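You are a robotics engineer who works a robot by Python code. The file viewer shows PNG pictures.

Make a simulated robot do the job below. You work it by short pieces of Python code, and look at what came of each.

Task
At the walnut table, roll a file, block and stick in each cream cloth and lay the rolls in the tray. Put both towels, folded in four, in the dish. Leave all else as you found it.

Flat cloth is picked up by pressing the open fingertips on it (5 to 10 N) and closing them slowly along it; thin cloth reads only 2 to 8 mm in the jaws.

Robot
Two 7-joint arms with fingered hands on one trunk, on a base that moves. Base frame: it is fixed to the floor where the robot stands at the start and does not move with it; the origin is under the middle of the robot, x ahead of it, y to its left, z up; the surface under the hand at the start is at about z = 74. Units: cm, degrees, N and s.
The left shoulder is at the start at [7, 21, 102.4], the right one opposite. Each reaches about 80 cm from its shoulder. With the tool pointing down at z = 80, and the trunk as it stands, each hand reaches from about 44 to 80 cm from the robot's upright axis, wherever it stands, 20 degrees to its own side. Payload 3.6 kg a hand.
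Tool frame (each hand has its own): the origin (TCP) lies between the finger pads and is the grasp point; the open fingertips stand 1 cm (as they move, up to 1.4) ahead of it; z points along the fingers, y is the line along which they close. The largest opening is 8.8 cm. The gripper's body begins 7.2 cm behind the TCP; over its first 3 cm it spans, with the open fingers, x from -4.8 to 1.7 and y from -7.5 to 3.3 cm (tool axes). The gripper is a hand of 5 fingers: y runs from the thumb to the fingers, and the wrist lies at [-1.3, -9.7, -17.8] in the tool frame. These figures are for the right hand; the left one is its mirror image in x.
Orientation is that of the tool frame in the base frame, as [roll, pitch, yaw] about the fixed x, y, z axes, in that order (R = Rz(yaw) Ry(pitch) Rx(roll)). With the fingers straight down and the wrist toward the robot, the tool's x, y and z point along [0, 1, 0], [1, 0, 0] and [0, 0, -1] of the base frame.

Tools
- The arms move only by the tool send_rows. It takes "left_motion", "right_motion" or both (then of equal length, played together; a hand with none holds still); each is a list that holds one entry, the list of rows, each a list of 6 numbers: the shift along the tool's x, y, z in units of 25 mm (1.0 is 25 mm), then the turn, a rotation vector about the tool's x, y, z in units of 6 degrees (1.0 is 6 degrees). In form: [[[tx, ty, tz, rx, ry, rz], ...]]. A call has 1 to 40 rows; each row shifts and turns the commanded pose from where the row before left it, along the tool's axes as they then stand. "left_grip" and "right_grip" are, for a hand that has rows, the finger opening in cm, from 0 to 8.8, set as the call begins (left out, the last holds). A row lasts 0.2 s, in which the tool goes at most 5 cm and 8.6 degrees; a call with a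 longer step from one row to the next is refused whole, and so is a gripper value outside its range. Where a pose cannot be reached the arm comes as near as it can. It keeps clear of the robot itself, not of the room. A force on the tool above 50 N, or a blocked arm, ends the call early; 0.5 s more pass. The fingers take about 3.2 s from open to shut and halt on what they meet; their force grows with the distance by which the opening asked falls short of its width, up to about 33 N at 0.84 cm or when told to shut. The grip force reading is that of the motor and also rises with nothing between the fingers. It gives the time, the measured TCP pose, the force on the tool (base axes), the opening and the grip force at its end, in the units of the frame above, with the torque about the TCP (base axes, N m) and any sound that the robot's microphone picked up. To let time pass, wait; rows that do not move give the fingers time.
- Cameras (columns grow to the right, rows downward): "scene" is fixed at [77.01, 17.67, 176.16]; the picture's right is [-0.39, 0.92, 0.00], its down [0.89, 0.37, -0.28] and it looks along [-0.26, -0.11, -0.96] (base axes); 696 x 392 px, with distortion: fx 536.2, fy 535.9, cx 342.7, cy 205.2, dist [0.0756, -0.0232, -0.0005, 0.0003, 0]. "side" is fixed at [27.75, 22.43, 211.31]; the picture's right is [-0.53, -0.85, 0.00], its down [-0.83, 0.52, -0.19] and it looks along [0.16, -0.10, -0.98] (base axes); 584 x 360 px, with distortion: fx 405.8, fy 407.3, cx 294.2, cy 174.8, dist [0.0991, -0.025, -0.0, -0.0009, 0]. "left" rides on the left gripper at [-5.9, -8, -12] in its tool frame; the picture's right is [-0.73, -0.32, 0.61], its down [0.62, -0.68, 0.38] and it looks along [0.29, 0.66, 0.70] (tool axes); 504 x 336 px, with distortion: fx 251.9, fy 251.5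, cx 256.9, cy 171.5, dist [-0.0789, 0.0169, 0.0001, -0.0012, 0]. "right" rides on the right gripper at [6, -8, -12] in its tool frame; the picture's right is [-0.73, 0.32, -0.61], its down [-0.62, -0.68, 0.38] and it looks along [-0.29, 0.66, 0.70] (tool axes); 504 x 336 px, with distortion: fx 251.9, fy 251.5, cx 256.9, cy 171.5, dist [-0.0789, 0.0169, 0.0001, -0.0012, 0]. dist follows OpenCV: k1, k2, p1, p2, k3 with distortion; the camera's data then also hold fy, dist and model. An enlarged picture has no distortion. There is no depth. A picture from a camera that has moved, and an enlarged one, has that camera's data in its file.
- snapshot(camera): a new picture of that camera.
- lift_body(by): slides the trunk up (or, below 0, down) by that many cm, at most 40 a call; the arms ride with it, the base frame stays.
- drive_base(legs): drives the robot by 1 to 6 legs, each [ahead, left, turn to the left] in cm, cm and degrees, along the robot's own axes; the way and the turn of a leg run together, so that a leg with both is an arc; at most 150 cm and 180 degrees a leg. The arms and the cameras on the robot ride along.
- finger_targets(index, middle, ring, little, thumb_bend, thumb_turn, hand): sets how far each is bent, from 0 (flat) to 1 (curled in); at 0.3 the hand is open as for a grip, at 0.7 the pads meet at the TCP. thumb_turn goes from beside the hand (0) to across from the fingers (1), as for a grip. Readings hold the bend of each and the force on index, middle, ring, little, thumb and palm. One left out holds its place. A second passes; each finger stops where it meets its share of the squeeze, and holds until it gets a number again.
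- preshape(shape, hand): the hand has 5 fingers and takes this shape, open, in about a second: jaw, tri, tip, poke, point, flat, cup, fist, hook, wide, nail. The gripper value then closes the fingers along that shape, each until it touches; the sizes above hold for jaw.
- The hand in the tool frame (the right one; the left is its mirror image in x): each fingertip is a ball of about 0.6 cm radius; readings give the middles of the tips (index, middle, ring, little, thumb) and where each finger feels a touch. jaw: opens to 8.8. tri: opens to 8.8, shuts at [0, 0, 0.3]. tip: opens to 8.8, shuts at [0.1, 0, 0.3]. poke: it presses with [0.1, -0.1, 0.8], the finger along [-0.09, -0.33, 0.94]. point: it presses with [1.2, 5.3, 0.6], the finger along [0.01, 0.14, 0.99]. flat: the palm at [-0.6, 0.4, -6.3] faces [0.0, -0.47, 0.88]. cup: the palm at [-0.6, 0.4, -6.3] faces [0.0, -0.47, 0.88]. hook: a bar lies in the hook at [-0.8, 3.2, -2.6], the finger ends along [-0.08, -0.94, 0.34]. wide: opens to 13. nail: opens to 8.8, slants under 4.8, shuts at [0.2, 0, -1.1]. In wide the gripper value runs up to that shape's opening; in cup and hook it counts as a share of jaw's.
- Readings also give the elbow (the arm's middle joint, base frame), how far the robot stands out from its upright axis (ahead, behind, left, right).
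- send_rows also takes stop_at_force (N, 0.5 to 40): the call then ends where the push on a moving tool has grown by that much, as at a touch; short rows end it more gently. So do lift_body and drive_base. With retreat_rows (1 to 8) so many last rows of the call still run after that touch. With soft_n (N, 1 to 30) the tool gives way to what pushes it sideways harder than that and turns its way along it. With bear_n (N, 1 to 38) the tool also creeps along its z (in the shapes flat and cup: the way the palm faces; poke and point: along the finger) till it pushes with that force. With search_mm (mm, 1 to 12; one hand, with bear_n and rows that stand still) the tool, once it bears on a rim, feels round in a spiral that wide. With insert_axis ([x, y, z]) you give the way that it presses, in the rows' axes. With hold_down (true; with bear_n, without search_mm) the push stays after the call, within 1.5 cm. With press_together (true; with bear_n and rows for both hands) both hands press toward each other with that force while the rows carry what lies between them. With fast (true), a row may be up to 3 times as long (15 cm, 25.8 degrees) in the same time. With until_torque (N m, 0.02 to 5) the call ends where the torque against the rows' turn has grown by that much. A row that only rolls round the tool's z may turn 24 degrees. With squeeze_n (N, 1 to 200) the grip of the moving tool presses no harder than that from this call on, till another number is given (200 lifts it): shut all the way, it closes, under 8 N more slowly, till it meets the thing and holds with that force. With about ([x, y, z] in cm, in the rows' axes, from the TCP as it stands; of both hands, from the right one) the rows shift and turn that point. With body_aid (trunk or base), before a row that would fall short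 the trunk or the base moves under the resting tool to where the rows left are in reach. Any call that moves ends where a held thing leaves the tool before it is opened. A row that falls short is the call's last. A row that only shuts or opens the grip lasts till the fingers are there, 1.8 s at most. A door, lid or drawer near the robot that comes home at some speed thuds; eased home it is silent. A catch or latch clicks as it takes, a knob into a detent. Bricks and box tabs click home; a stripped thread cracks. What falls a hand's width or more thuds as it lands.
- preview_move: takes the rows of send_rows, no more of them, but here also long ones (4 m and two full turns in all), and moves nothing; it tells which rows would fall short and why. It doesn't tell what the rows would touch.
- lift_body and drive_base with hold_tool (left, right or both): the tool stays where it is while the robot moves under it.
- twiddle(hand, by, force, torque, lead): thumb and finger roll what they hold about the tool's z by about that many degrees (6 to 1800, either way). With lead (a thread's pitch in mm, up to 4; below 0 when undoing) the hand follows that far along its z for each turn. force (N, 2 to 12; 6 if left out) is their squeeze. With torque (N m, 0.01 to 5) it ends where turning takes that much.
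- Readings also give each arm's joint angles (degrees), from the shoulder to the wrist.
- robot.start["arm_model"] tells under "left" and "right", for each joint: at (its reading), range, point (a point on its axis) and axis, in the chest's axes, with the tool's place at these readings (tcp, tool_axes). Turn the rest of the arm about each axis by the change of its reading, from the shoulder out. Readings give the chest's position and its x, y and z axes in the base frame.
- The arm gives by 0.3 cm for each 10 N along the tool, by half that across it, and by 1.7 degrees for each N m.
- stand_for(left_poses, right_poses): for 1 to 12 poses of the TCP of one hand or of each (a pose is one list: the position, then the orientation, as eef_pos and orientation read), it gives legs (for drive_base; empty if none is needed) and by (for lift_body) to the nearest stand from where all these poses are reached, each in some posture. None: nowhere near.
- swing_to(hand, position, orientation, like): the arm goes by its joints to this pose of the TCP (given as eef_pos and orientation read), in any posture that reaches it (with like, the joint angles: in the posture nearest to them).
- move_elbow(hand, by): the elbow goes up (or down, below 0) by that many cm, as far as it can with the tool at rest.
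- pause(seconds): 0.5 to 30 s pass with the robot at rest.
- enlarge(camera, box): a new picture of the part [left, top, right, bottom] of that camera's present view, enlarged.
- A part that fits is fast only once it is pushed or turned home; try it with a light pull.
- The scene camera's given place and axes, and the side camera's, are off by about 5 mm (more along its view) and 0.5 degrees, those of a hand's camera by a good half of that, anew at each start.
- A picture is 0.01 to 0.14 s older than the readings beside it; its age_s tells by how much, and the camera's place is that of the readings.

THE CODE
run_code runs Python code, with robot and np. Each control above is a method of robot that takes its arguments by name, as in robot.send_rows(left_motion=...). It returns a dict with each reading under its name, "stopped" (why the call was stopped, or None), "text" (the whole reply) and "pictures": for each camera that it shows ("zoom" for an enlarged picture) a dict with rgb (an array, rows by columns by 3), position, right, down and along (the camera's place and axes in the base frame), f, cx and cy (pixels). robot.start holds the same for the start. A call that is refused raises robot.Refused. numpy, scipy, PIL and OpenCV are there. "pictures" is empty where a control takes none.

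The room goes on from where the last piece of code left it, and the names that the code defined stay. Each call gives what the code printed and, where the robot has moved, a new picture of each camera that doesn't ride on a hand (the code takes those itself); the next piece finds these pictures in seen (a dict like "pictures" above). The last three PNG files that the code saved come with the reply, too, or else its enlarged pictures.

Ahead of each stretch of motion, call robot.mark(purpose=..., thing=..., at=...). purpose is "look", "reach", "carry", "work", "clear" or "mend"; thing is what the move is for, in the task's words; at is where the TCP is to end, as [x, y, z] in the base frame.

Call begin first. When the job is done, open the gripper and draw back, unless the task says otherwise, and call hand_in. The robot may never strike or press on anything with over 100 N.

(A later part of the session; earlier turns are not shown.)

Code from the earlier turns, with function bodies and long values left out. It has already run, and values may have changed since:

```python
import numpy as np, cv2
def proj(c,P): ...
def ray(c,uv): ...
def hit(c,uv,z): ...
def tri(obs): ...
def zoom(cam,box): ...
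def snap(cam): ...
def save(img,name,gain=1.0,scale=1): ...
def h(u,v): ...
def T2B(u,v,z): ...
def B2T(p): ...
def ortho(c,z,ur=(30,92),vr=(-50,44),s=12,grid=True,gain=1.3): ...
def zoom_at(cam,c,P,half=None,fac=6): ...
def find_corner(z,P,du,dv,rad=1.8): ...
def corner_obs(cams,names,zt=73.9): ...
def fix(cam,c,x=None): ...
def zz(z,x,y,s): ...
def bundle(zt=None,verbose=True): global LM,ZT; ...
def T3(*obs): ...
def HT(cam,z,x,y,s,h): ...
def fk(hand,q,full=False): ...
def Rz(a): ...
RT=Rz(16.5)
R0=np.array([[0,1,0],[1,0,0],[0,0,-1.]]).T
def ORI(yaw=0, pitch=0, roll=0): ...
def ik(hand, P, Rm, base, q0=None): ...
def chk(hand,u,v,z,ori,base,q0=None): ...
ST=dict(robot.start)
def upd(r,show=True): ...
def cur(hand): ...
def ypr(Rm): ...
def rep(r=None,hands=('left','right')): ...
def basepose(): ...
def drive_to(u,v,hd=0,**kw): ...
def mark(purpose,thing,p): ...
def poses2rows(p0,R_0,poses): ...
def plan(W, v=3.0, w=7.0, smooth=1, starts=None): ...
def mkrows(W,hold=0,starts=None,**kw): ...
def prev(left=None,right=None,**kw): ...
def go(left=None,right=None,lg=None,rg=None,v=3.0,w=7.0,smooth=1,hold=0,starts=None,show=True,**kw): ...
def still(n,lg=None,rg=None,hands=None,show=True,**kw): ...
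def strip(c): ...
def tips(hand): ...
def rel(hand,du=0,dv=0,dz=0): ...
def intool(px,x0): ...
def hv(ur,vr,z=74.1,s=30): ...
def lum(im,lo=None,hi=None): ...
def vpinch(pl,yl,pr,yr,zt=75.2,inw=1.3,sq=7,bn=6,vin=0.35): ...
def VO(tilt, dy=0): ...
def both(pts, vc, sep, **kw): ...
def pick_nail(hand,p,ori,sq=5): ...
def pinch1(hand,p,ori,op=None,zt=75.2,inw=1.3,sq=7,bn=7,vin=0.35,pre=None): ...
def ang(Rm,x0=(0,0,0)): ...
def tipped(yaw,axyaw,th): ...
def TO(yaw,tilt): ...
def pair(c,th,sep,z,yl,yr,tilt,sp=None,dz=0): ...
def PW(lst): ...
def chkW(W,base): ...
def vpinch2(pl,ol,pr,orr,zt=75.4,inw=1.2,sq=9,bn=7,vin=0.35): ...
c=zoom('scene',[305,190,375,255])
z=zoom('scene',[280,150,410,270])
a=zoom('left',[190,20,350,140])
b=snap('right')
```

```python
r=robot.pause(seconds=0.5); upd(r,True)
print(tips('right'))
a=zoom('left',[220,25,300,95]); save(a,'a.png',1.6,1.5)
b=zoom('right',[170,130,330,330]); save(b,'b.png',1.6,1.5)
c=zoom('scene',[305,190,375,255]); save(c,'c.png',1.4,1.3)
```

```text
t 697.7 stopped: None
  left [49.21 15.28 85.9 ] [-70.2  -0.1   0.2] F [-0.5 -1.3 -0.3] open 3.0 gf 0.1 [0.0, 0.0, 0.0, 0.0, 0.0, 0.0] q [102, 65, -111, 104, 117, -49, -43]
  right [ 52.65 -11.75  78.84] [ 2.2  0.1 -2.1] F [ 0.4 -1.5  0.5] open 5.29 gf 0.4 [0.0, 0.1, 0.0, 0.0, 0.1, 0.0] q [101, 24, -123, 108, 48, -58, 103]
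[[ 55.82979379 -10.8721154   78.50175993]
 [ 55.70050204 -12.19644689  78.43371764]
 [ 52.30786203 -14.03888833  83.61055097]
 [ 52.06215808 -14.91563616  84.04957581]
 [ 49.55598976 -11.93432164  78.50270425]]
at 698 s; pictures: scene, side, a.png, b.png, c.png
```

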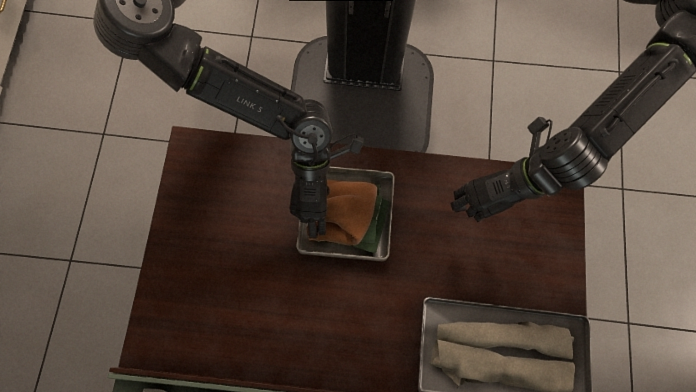

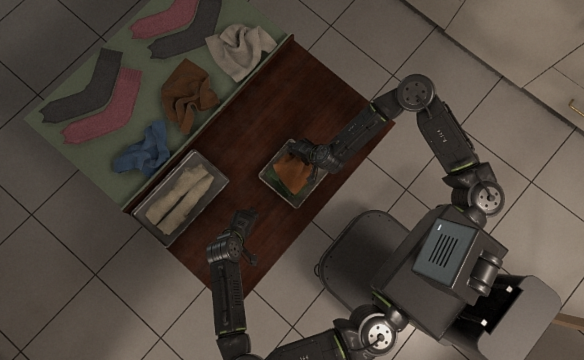

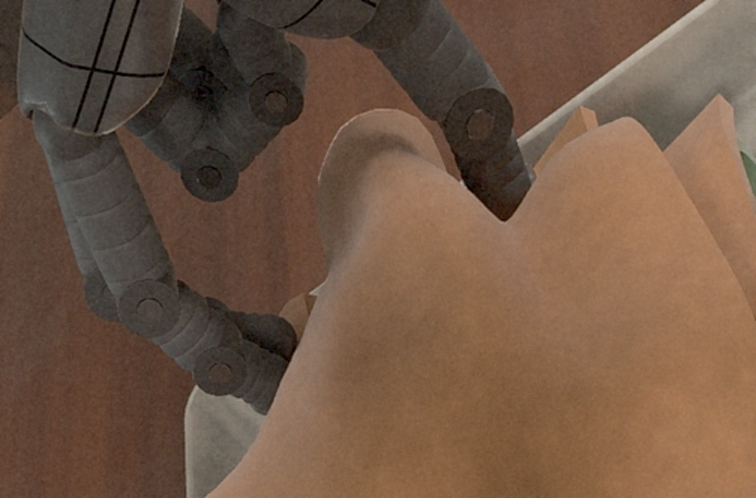

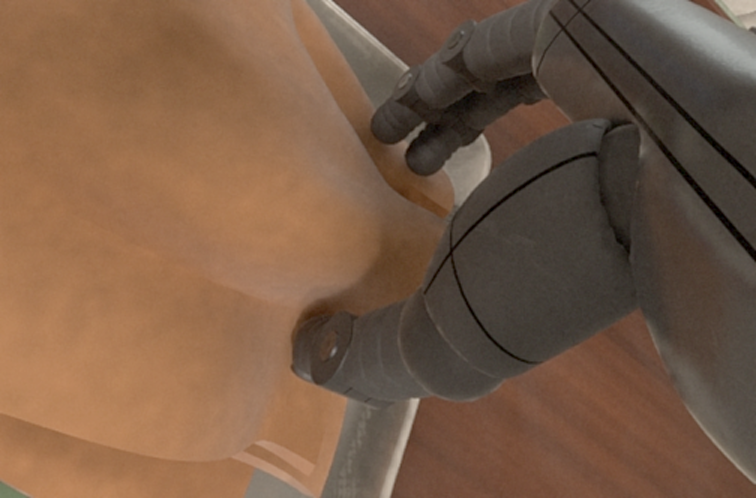

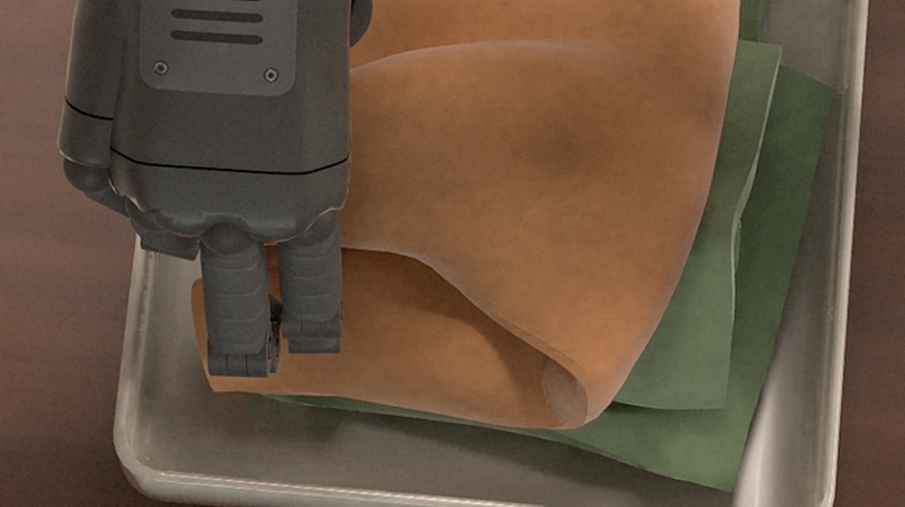

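```python
wp=[((52.6,-11.8,83.5),(2,0,-2),1.2),((52.5,-16,87),(25,0,0),2.5),((52.0,-21,86.5),(55,0,0),2.5)]
print(prev(right=wp))
mark('clear','orange towel',wp[-1][0])
r=go(right=wp)
z=zoom('scene',[280,150,410,270]); save(z,'z1.png',1.3,1)
a=zoom('left',[190,20,350,140]); save(a,'a.png',1.4,1.5)
b=snap('right'); save(b,'b.png',1.4,1.5)
```

```text
14 rows; every row is in reach
right fingertips at the last pose, as now bent (base frame): [[56.1, -2.1, 86.1], [57.4, -2.6, 86.1], [57.6, -6.5, 91.3], [58.4, -6.9, 91.8], [54.8, -8.2, 86.2]]
{'stopped': None, 'text': 'every row is in reach\nright fingertips at the last pose, as now bent (base frame): [[56.1, -2.1, 86.1], [57.4, -2.6, 86.1], [57.6, -6.5, 91.3], [58.4, -6.9, 91.8], [54.8, -8.2, 86.2]]', 'every row is in reach': '', 'right fingertips at the last pose, as now bent (base frame)': [[56.1, -2.1, 86.1], [57.4, -2.6, 86.1], [57.6, -6.5, 91.3], [58.4, -6.9, 91.8], [54.8, -8.2, 86.2]], 'pictures': {}}
t 701.2 stopped: None
  right [ 51.96 -21.01  86.47] [54.9 -0.3  0.2] F [ 0.5 -0.8  0.1] open 7.33 gf 0.1 [0.0, 0.1, 0.1, 0.0, 0.0, 0.0] q [109, 50, -120, 108, 98, -35, -2]
at 701 s; pictures: scene, side, z1.png, a.png, b.png
```

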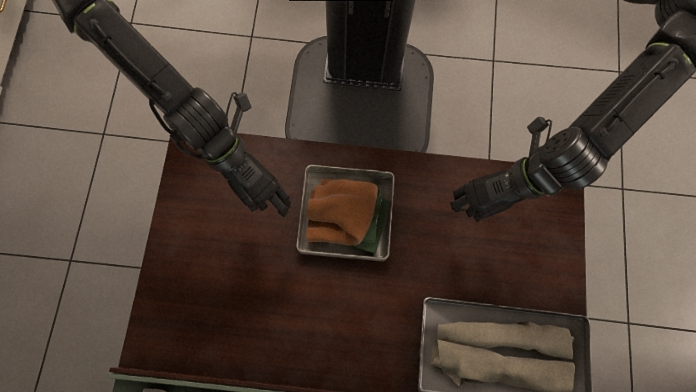

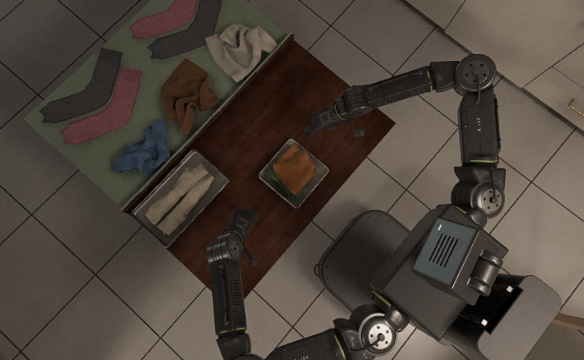

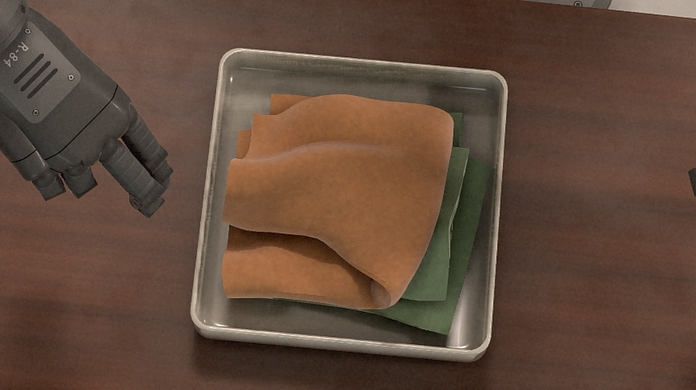

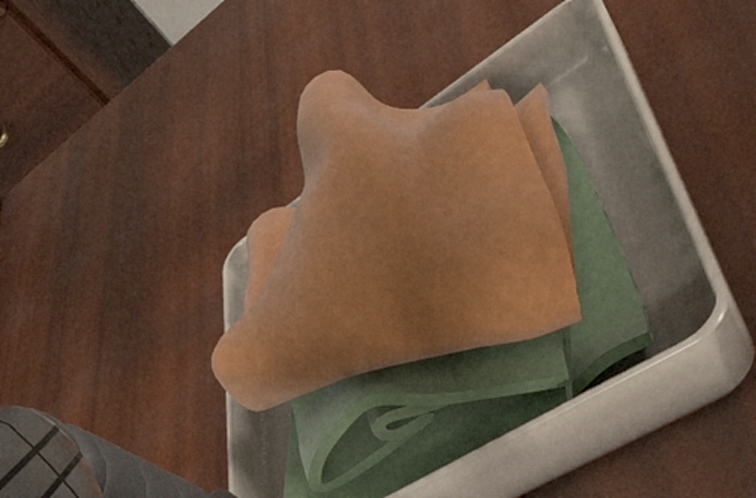

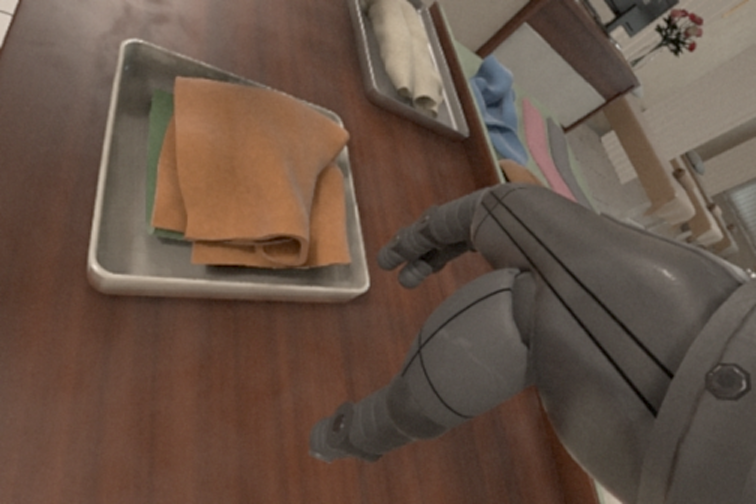

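```python
b=zoom('right',[90,120,250,200]); save(b,'b.png',1.5,2)
a=zoom('side',[255,135,335,215]); save(a,'a.png',1.6,1.5)
c=zoom('scene',[298,170,398,260]); save(c,'c.png',1.5,1.5)
print(b['rgb'].shape,a['rgb'].shape,c['rgb'].shape)
```

```text
(332, 504, 3) (359, 584, 3) (390, 696, 3)
at 701 s; pictures: b.png, a.png, c.png
```

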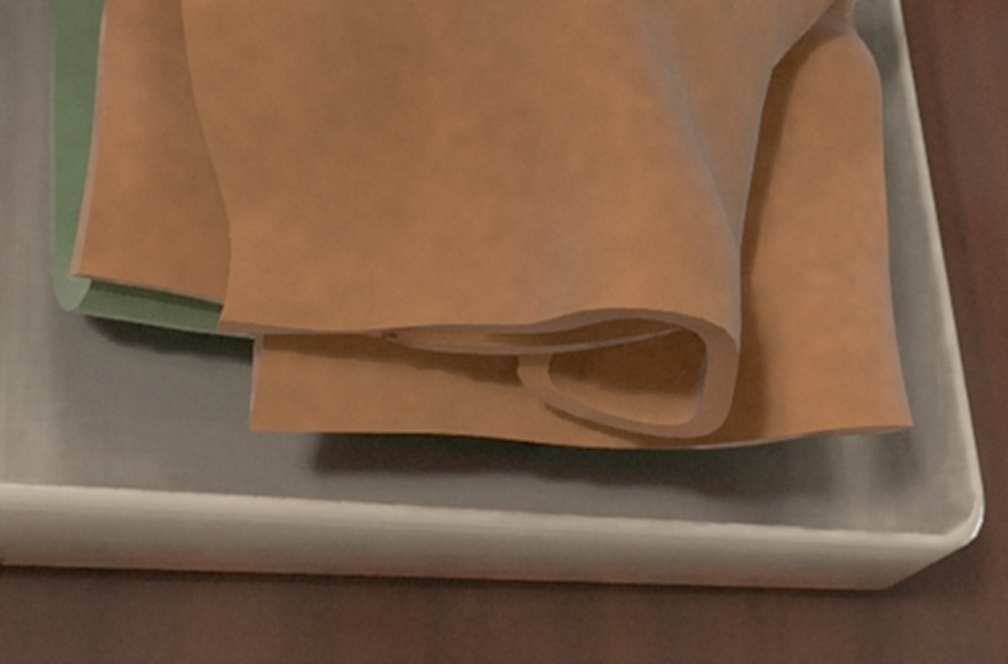

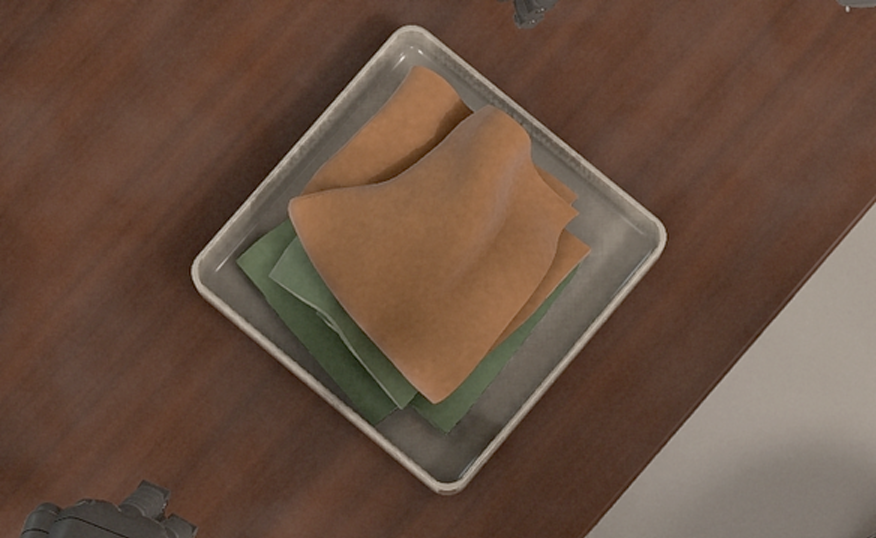

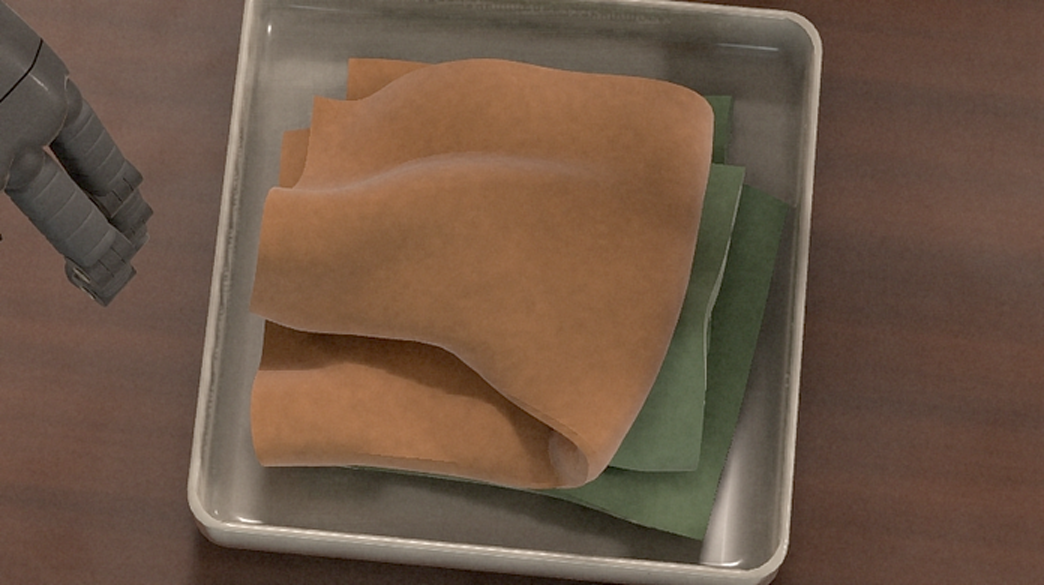

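```python
import inspect
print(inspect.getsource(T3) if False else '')
P={'A':((220,322),(315,98),(578,213)),'B':((250,430),(283,132),(574,197)),'C':((910,428),(262,465),(415,66)),'D':((736,345),(251,312),(490,107)),'E':((74,273),(350,58),(590,250)),'F':((600,310),(270,190),(528,135))}
for k,(pb,pc,pa) in P.items():
    print(k,T3(('right',b,pb[0],pb[1],2),('scene',c,pc[0],pc[1],1.5),('side',a,pa[0],pa[1],1.5)), T3(('right',b,pb[0],pb[1],2),('scene',c,pc[0],pc[1],1.5)))
for z in (77.5,78,78.5,79,79.5,80,80.5):
    print(z,[np.round(HT('right',b,x,y,2,z),1) for x,y in ((630,375),(520,365),(690,430),(640,315),(390,335))])
```

```text
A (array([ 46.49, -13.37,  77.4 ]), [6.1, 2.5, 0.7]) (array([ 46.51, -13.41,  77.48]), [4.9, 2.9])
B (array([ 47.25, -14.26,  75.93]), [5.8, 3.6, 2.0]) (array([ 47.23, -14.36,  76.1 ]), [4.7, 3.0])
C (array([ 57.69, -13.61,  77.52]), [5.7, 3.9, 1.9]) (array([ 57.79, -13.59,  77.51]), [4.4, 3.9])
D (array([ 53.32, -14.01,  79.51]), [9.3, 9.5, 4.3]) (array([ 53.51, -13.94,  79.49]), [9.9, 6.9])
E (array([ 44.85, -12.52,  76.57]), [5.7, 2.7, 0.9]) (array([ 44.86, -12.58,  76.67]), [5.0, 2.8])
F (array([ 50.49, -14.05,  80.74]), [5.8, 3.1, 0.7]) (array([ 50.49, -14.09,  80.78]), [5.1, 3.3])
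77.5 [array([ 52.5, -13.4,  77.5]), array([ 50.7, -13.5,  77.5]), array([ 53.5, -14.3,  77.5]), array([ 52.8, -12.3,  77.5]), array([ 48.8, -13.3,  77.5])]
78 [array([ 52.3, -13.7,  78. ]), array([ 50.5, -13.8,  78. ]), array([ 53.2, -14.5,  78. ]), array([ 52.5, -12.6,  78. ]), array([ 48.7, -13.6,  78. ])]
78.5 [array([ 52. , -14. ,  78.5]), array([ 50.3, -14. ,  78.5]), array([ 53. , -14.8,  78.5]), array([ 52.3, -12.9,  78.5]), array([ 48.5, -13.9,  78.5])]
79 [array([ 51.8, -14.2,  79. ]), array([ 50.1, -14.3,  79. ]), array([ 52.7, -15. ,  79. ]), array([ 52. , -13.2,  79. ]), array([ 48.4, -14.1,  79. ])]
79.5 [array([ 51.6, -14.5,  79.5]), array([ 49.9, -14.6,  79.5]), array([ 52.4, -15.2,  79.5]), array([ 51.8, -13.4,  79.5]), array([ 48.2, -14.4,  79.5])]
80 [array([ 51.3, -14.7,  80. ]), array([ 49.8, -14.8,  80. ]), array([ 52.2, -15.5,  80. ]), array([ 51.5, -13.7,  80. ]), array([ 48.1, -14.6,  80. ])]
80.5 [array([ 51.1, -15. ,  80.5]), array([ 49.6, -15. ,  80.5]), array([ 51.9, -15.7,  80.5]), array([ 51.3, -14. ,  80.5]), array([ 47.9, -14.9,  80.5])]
at 701 s; pictures: none, as the robot has not moved
```

```python
from scipy.spatial.transform import Rotation as Rot
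def frame_from(d_tool,d_w,yz):
    d_tool=np.array(d_tool,float); d_tool/=np.linalg.norm(d_tool); d_w=np.array(d_w,float); d_w/=np.linalg.norm(d_w)
    R0=Rot.align_vectors([d_w],[d_tool])[0]
    best=None
    for a_ in np.arange(0,360,0.25):
        R=(Rot.from_rotvec(d_w*np.radians(a_))*R0).as_matrix()
        if R[0,1]>0 and R[2,0]>0:
            e=abs(R[2,1]-yz)
            if best is None or e<best[0]: best=(e,R)
    return best[1]
o=ORI(0,0,-50); print(type(o)); print(np.round(o,2))
p,Rc=cur('right'); print(np.round(Rc,2))
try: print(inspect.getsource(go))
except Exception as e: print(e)
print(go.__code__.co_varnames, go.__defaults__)
for yz in (0.0,0.15,0.3):
    R=frame_from((-0.09,-0.33,0.94),(0.05,np.cos(np.radians(30)),-np.sin(np.radians(30))),yz)
    tip=np.array([52,-12.5,78.7]); tcp=tip-R@np.array([0.1,-0.1,0.8])
    print(yz,np.round(R,2),'wrist',np.round(tcp+R@np.array([-1.3,-9.7,-17.8]),1),'cam',np.round(tcp+R@np.array([6,-8,-12]),1))
```

```text
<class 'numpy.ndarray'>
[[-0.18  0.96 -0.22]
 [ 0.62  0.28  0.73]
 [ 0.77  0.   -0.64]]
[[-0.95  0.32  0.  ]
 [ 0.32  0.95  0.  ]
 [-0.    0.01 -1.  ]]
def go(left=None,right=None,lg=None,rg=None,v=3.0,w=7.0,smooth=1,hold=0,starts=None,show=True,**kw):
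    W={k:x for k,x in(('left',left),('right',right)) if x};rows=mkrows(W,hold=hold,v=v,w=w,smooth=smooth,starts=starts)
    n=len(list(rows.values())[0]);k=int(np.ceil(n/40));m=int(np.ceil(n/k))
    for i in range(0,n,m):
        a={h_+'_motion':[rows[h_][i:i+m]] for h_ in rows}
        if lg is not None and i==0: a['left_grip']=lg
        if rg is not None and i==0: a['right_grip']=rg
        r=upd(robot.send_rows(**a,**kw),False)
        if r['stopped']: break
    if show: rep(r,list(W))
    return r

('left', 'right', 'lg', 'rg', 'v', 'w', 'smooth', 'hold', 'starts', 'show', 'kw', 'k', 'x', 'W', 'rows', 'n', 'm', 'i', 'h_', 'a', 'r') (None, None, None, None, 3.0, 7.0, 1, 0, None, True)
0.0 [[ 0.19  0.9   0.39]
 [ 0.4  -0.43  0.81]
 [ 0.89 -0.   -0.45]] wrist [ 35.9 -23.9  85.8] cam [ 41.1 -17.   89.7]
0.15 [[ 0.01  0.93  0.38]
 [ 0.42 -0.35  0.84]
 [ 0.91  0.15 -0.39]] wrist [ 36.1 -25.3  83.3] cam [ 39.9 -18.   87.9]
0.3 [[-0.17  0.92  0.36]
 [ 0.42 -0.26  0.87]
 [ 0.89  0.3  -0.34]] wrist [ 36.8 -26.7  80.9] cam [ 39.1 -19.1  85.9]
at 701 s; pictures: none, as the robot has not moved
```

```python
def toypr(Rt):
    e=Rot.from_matrix(R0.T@Rt).as_euler('ZXY',degrees=True); return (-e[0],e[1],-e[2])
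Rh=frame_from((-0.09,-0.33,0.94),(0.05,np.cos(np.radians(32)),-np.sin(np.radians(32))),-0.03)
oh=toypr(Rh); print(np.round(oh,1), np.abs(RT@Rh-ORI(*oh)).max())
def tcp_for(tip,Rt=None,off=(0.1,-0.1,0.8)):
    Rt=Rh if Rt is None else Rt
    return tuple(np.array(tip,float)-Rt@np.array(off))
wp=[(tcp_for((52,-20,84)),(10,0,-35),3),(tcp_for((52,-17.5,81)),oh,2),(tcp_for((52,-12,78.9)),oh,2),(tcp_for((58,-12,80)),oh,2)]
r=prev(right=wp)
print(ST['right_elbow'] if 'right_elbow' in ST else [k for k in ST])
wl=[((48.8,-2,86),(-75,-10,-8),4),((48.8,-9.8,81),(-80,-22,-15),3),((48.8,-10,77.5),(-80,-22,-15),3)]
r=prev(left=wl)
```

```text
[-27.4   1.6 -60.7] 2.220446049250313e-16
23 rows; every row is in reach
right fingertips at the last pose, as now bent (base frame): [[63.1, 4.2, 80.6], [63.0, 3.5, 79.4], [57.5, -0.7, 80.8], [57.1, -1.5, 80.3], [54.9, 5.3, 80.3]]
[41.2, -40.3, 112.8]
11 rows; every row is in reach
left fingertips at the last pose, as now bent (base frame): [[50.0, 2.0, 77.8], [51.3, 2.8, 78.2], [49.3, 6.8, 81.9], [49.9, 7.5, 82.6], [48.9, 6.0, 76.4]]
at 701 s; pictures: scene, side
```

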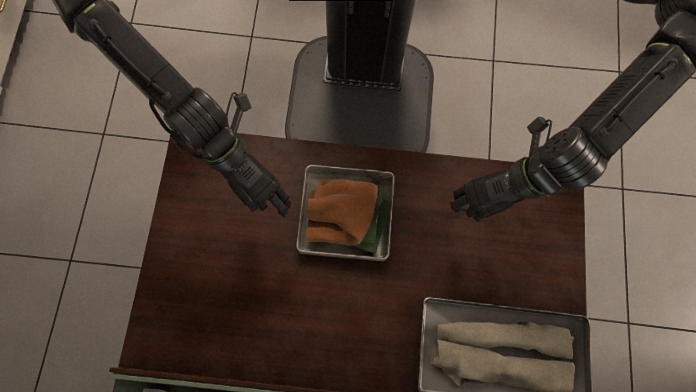

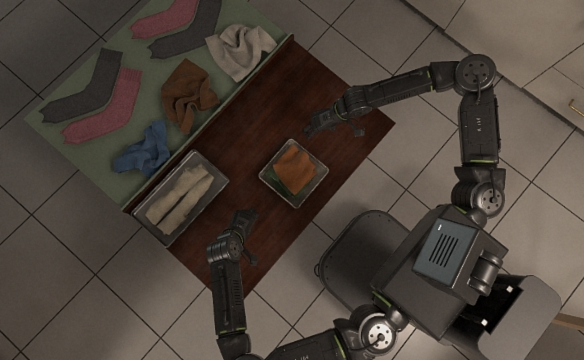

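```python
mark('mend','orange towel',tcp_for((52,-16.3,80.3)))
r=robot.preshape(shape='poke',hand='right'); upd(r,False)
print(np.round(ST['right_fingertips'],1))
ol=(-80,-22,-12)
r=go(right=[(tcp_for((52,-19.5,84)),(10,0,-35),3),(tcp_for((52,-16.5,80.5)),oh,2)],left=[((48.8,2,86),(-75,-10,-6),3),((48.8,-7.5,83.5),ol,2)],lg=0.3)
print(np.round(tips('right'),1)); print(np.round(tips('left'),1)); print(ST['right_elbow'])
b=snap('right'); save(b,'b.png',1.4,1.5)
a=snap('left'); save(a,'a.png',1.4,1.5)
c=zoom('scene',[270,160,398,260]); save(c,'c.png',1.5,1.5)
```

```text
[[ 0.1  0.5  0.4]
 [-0.8 -0.2 -3.8]
 [-2.1 -0.7 -4.4]
 [-3.2 -0.7 -4.7]
 [ 0.8  0.1 -3.3]]
t 707.2 stopped: None
  left [48.85 -7.48 83.45] [-80.1 -21.8 -12. ] F [ 0.4 -0.2 -0.7] open 0.3 gf 0.1 [0.1, 0.0, 0.0, 0.1, 0.0, 0.0] q [90, 42, -110, 112, 75, -11, -5]
  right [ 51.77 -17.27  80.76] [-27.4   1.6 -60.7] F [ 2.7 -2.3 -0.6] open 0.0 gf 0.1 [0.0, 0.1, 0.0, 0.1, 0.0, 0.0] q [46, 56, -77, 122, -6, -45, 148]
[[ 52.  -17.   80.8]
 [ 49.8 -20.5  82. ]
 [ 48.9 -21.4  81.3]
 [ 48.3 -22.2  80.5]
 [ 50.5 -19.6  83. ]]
[[48.4 -8.4 83.3]
 [49.7 -8.1 83.6]
 [49.5 -4.9 87.8]
 [50.3 -4.4 88.4]
 [48.8 -6.9 82.9]]
[35.6, -44.0, 94.1]
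at 707 s; pictures: scene, side, b.png, a.png, c.png
```

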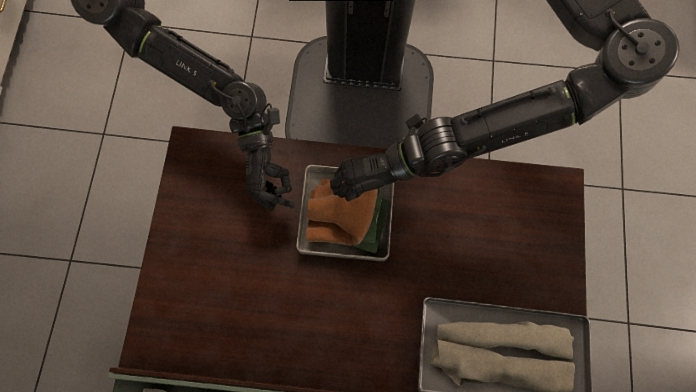

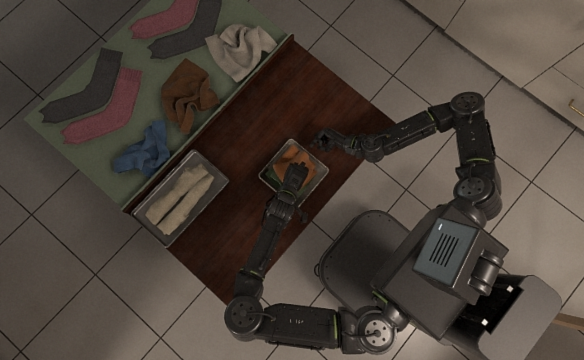

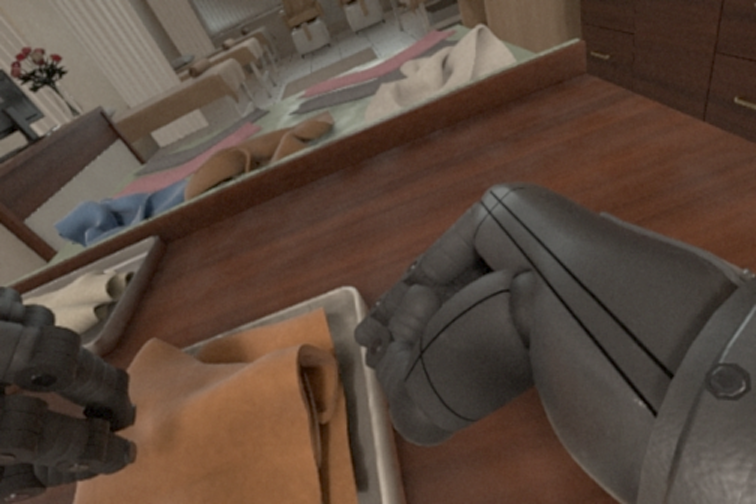

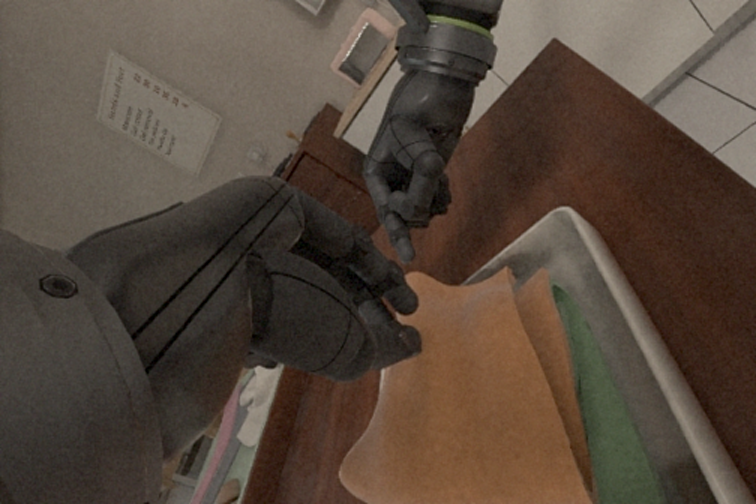

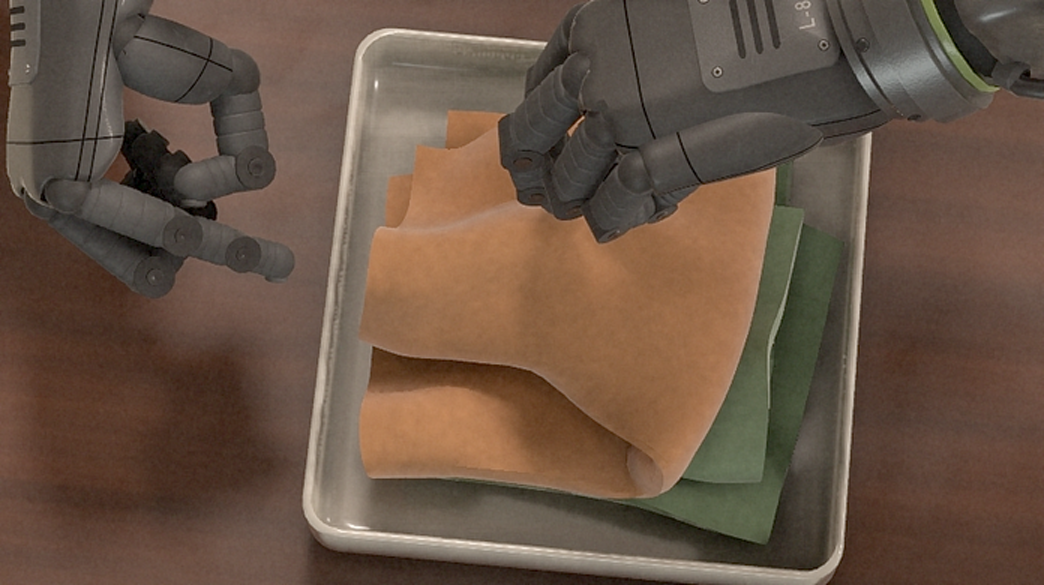

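```python
b=zoom('right',[170,205,270,305]); save(b,'b.png',1.8,2)
a=zoom('left',[230,130,380,230]); save(a,'a.png',1.8,2)
print(b['rgb'].shape)
```

```text
(332, 504, 3)
at 707 s; pictures: b.png, a.png
```

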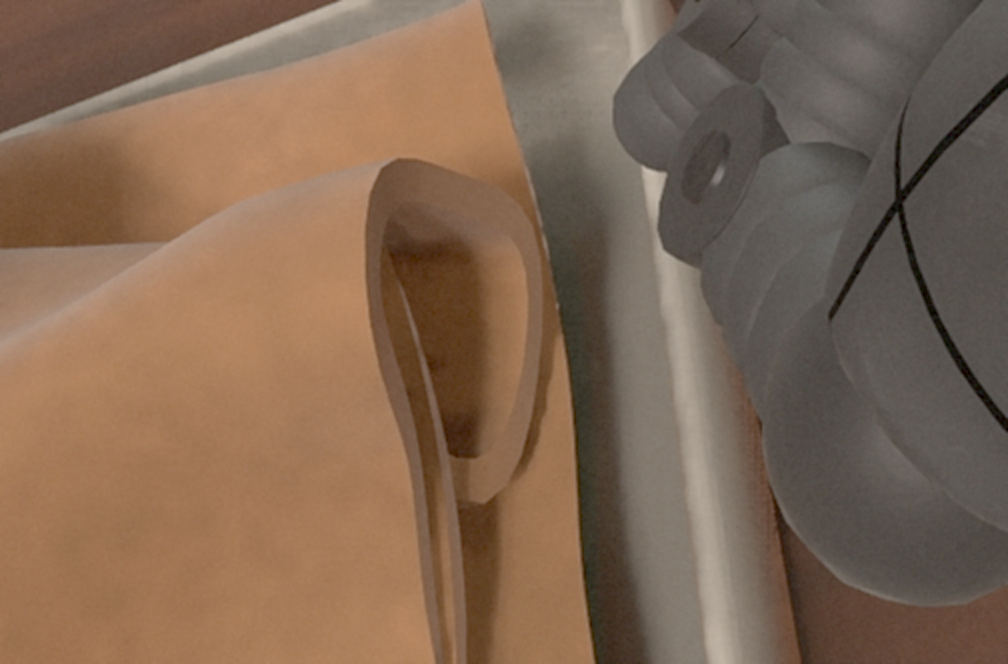

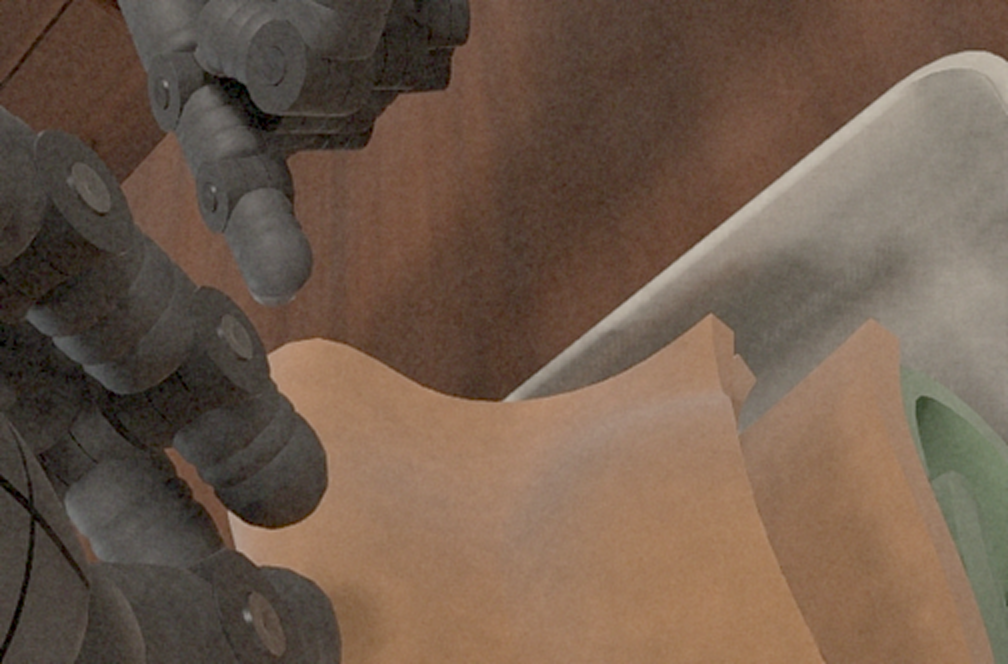

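```python
def HV(cam,pic,x,y,sc,v):
    p1=np.array(HT(cam,pic,x,y,sc,76));p2=np.array(HT(cam,pic,x,y,sc,81));t=(v-p1[1])/(p2[1]-p1[1]);return p1+t*(p2-p1)
pts={'topfar':(392,210),'botfar':(512,238),'bot':(525,320),'botnear':(482,455),'topnear':(445,450),'top3':(410,310),'ctr':(462,320)}
for k,(x,y) in pts.items():
    print(k,[tuple(np.round(HT('right',b,x,y,2,z)[:2],1)) for z in (77,77.5,78,78.5,79,79.5,80,80.5)])
```

```text
topfar [(np.float64(55.2), np.float64(-11.9)), (np.float64(54.8), np.float64(-12.2)), (np.float64(54.3), np.float64(-12.5)), (np.float64(53.8), np.float64(-12.8)), (np.float64(53.4), np.float64(-13.1)), (np.float64(53.0), np.float64(-13.3)), (np.float64(52.5), np.float64(-13.6)), (np.float64(52.0), np.float64(-13.9))]
botfar [(np.float64(54.1), np.float64(-13.6)), (np.float64(53.7), np.float64(-13.8)), (np.float64(53.3), np.float64(-14.1)), (np.float64(52.9), np.float64(-14.3)), (np.float64(52.5), np.float64(-14.5)), (np.float64(52.0), np.float64(-14.8)), (np.float64(51.6), np.float64(-15.0)), (np.float64(51.2), np.float64(-15.2))]
bot [(np.float64(52.9), np.float64(-13.7)), (np.float64(52.5), np.float64(-14.0)), (np.float64(52.2), np.float64(-14.2)), (np.float64(51.8), np.float64(-14.4)), (np.float64(51.4), np.float64(-14.6)), (np.float64(51.0), np.float64(-14.9)), (np.float64(50.6), np.float64(-15.1)), (np.float64(50.3), np.float64(-15.3))]
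botnear [(np.float64(51.4), np.float64(-13.2)), (np.float64(51.1), np.float64(-13.4)), (np.float64(50.7), np.float64(-13.7)), (np.float64(50.4), np.float64(-13.9)), (np.float64(50.1), np.float64(-14.2)), (np.float64(49.8), np.float64(-14.4)), (np.float64(49.4), np.float64(-14.6)), (np.float64(49.1), np.float64(-14.9))]
topnear [(np.float64(51.6), np.float64(-12.7)), (np.float64(51.3), np.float64(-13.0)), (np.float64(50.9), np.float64(-13.2)), (np.float64(50.6), np.float64(-13.5)), (np.float64(50.3), np.float64(-13.8)), (np.float64(49.9), np.float64(-14.0)), (np.float64(49.6), np.float64(-14.3)), (np.float64(49.3), np.float64(-14.6))]
top3 [(np.float64(53.6), np.float64(-12.2)), (np.float64(53.2), np.float64(-12.5)), (np.float64(52.8), np.float64(-12.8)), (np.float64(52.4), np.float64(-13.1)), (np.float64(52.0), np.float64(-13.3)), (np.float64(51.6), np.float64(-13.6)), (np.float64(51.2), np.float64(-13.9)), (np.float64(50.8), np.float64(-14.2))]
ctr [(np.float64(53.2), np.float64(-12.9)), (np.float64(52.8), np.float64(-13.2)), (np.float64(52.4), np.float64(-13.4)), (np.float64(52.0), np.float64(-13.7)), (np.float64(51.7), np.float64(-13.9)), (np.float64(51.3), np.float64(-14.2)), (np.float64(50.9), np.float64(-14.4)), (np.float64(50.5), np.float64(-14.7))]
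at 707 s; pictures: none, as the robot has not moved
```

```python
OFF=(0.1,0.5,0.4)
tf=lambda t,Rt=None: tcp_for(t,Rt,OFF)
mark('mend','orange towel',tf((52.1,-12.3,78.7)))
r=go(right=[(tf((52.1,-15.3,79.2)),oh,0.9),(tf((52.1,-14,78.8)),oh,0.5),(tf((52.1,-12.3,78.65)),oh,0.4)],stop_at_force=4)
print(np.round(tips('right'),1))
b=zoom('right',[150,150,330,300]); save(b,'b.png',1.8,1.6)
a=zoom('left',[210,130,380,250]); save(a,'a.png',1.8,1.6)
c=zoom('scene',[280,170,380,255]); save(c,'c.png',1.5,1.3)
```

```text
t 710.5 stopped: None
  right [ 51.47 -12.27  78.83] [-27.4   1.6 -60.7] F [ 2.5 -3.1 -0.6] open 0.0 gf 0.0 [0.1, 0.0, 0.1, 0.0, 0.1, 0.0] q [44, 47, -78, 119, -10, -51, 148]
[[ 51.7 -12.   78.9]
 [ 49.5 -15.5  80.1]
 [ 48.6 -16.4  79.4]
 [ 48.  -17.2  78.6]
 [ 50.2 -14.6  81. ]]
at 711 s; pictures: scene, side, b.png, a.png, c.png
```

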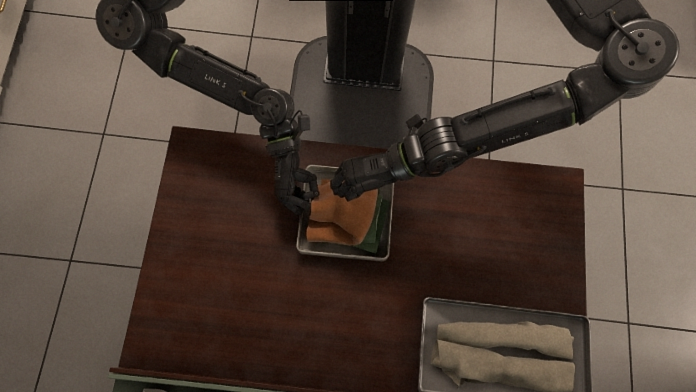

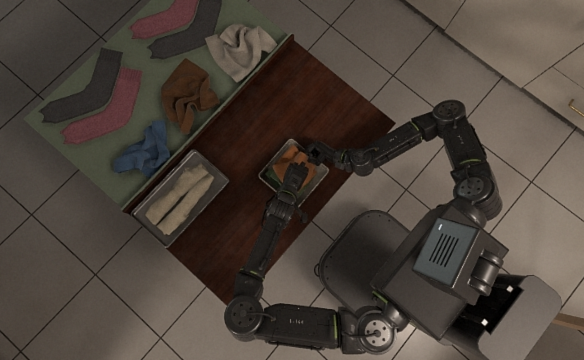

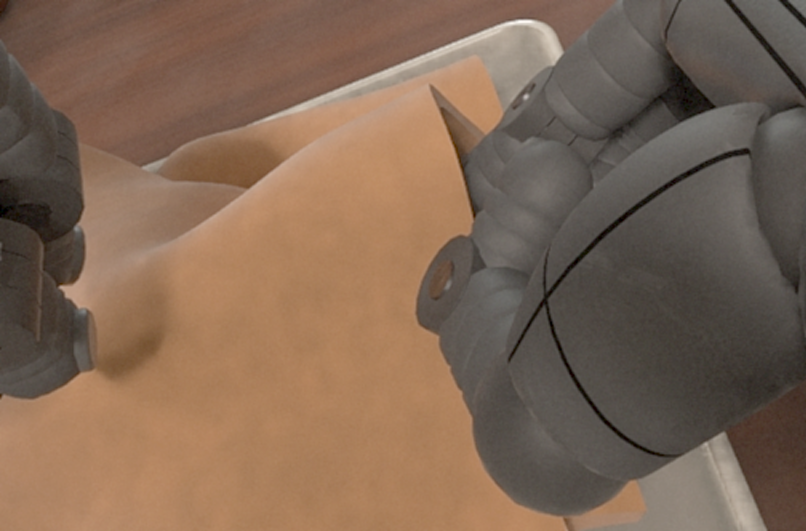

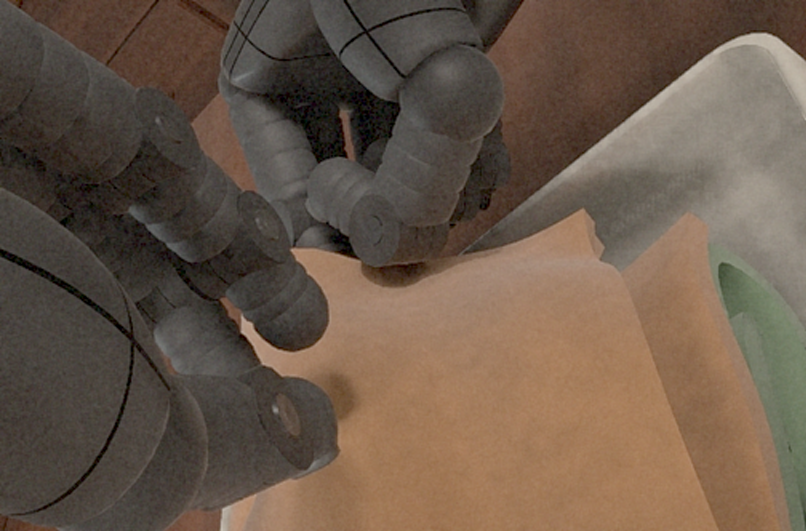

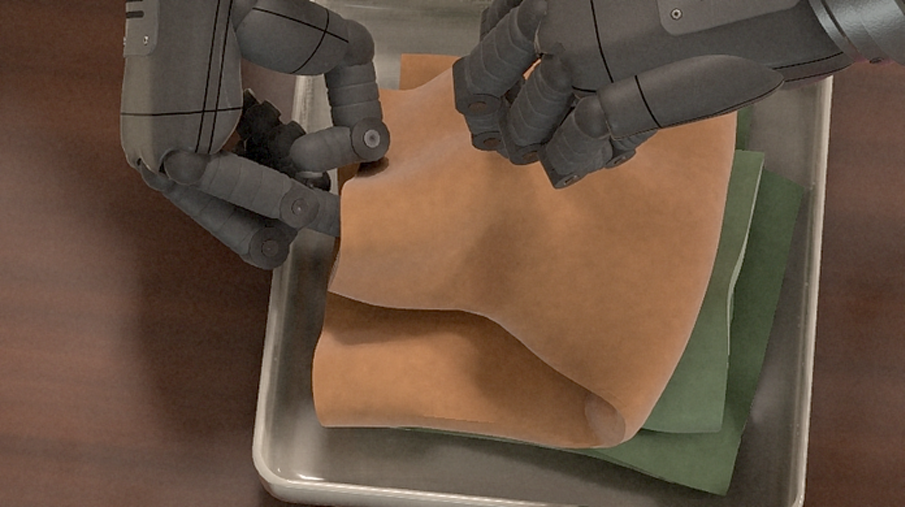

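```python
mark('mend','orange towel',(48.7,-8.3,77.2))
r=go(left=[((48.7,-8.2,80.5),ol,1.2),((48.7,-8.3,76.6),ol,0.35)],stop_at_force=3)
print(np.round(tips('left'),1))
b=zoom('right',[100,150,330,330]); save(b,'b.png',1.8,1.6)
c=zoom('scene',[280,170,380,255]); save(c,'c.png',1.5,1.3)
```

```text
t 714.6 stopped: stopped in row 11 (left hand): the force on the tool changed by as much as was asked; the commanded pose now lies on the row's line, as far along as the tool got
  left [48.66 -8.25 78.84] [-80.1 -21.8 -12. ] F [-0.1 -1.3  2.1] open 0.3 gf 0.1 [0.0, 0.1, 0.1, 0.0, 0.0, 0.0] q [81, 40, -107, 108, 65, -10, -2]
[[48.2 -9.2 78.6]
 [49.5 -8.8 79. ]
 [49.3 -5.7 83.2]
 [50.1 -5.2 83.8]
 [48.6 -7.7 78.4]]
at 715 s; pictures: scene, side, b.png, c.png
```

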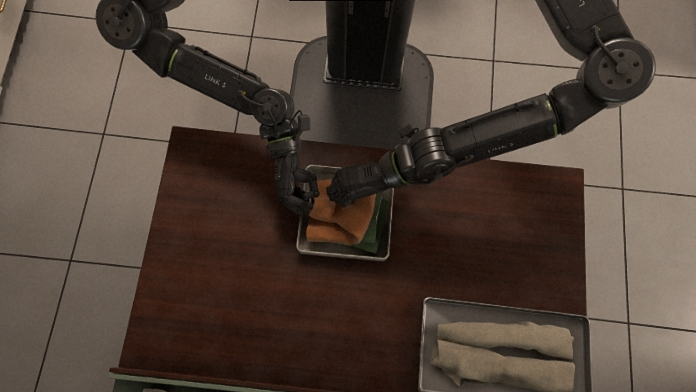

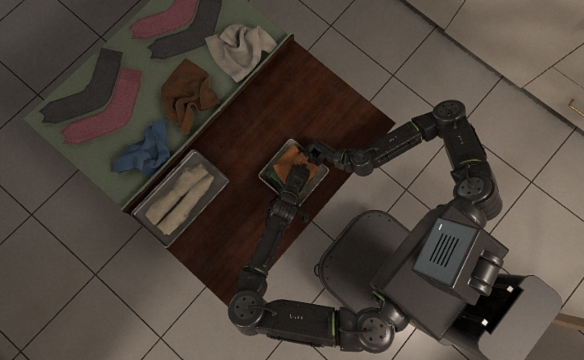

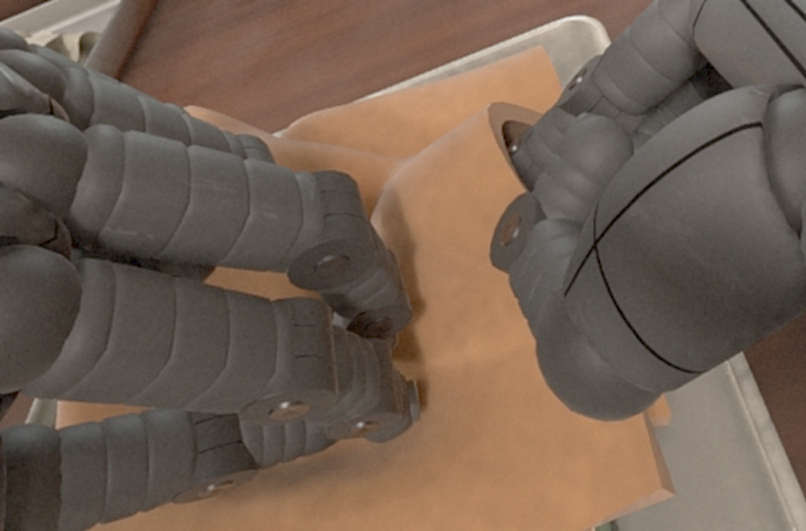

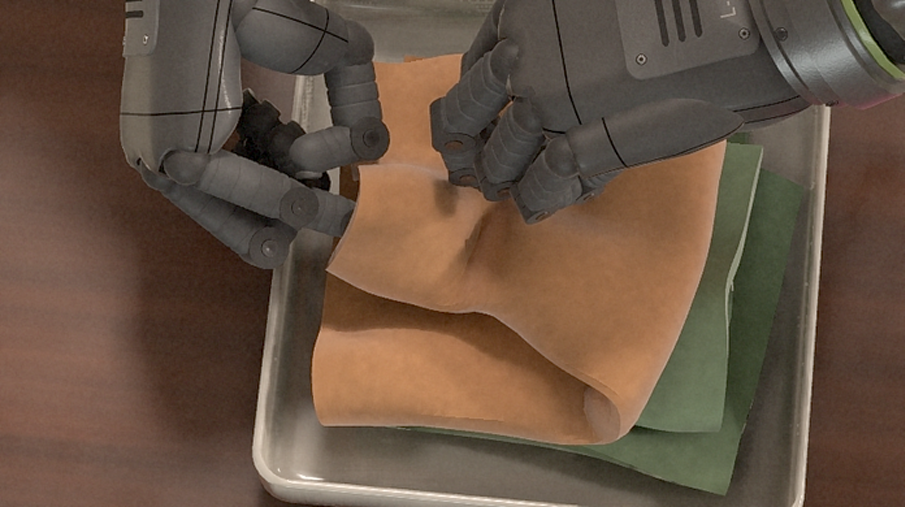

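```python
OFF=(0.1,0.1,0.3)
tf=lambda t,Rt=None: tcp_for(t,Rt,OFF)
mark('mend','orange towel',tf((55,-11.3,80.2)))
r=go(right=[(tf((52.4,-11.6,79.6)),oh,0.4),(tf((53.6,-11.4,80.2)),oh,0.4),(tf((55,-11.3,80.3)),oh,0.4)],stop_at_force=5)
print(np.round(tips('right'),1)); rep()
b=zoom('right',[100,150,330,330]); save(b,'b.png',1.8,1.6)
a=zoom('side',[255,135,335,215]); save(a,'a.png',1.8,1.4)
c=zoom('scene',[280,175,380,260]); save(c,'c.png',1.6,1.4)
```

```text
t 717.4 stopped: None
  right [ 54.76 -11.53  80.34] [-27.4   1.6 -60.7] F [ 1.9 -1.9 -1.4] open 0.0 gf 0.1 [0.0, 0.0, 0.0, 0.0, 0.0, 0.0] q [48, 44, -77, 114, -4, -49, 145]
[[ 54.9 -11.3  80.4]
 [ 52.8 -14.8  81.6]
 [ 51.9 -15.7  80.9]
 [ 51.3 -16.5  80.1]
 [ 53.5 -13.8  82.5]]
t 717.4 stopped: None
  left [48.69 -8.23 78.87] [-80.1 -21.8 -12. ] F [ 0.7 -1.7  1.9] open 0.3 gf 0.0 [0.1, 0.0, 0.0, 0.1, 0.0, 0.1] q [81, 40, -107, 108, 65, -11, -2]
  right [ 54.76 -11.53  80.34] [-27.4   1.6 -60.7] F [ 1.9 -1.9 -1.4] open 0.0 gf 0.1 [0.0, 0.0, 0.0, 0.0, 0.0, 0.0] q [48, 44, -77, 114, -4, -49, 145]
at 717 s; pictures: scene, side, b.png, a.png, c.png
```

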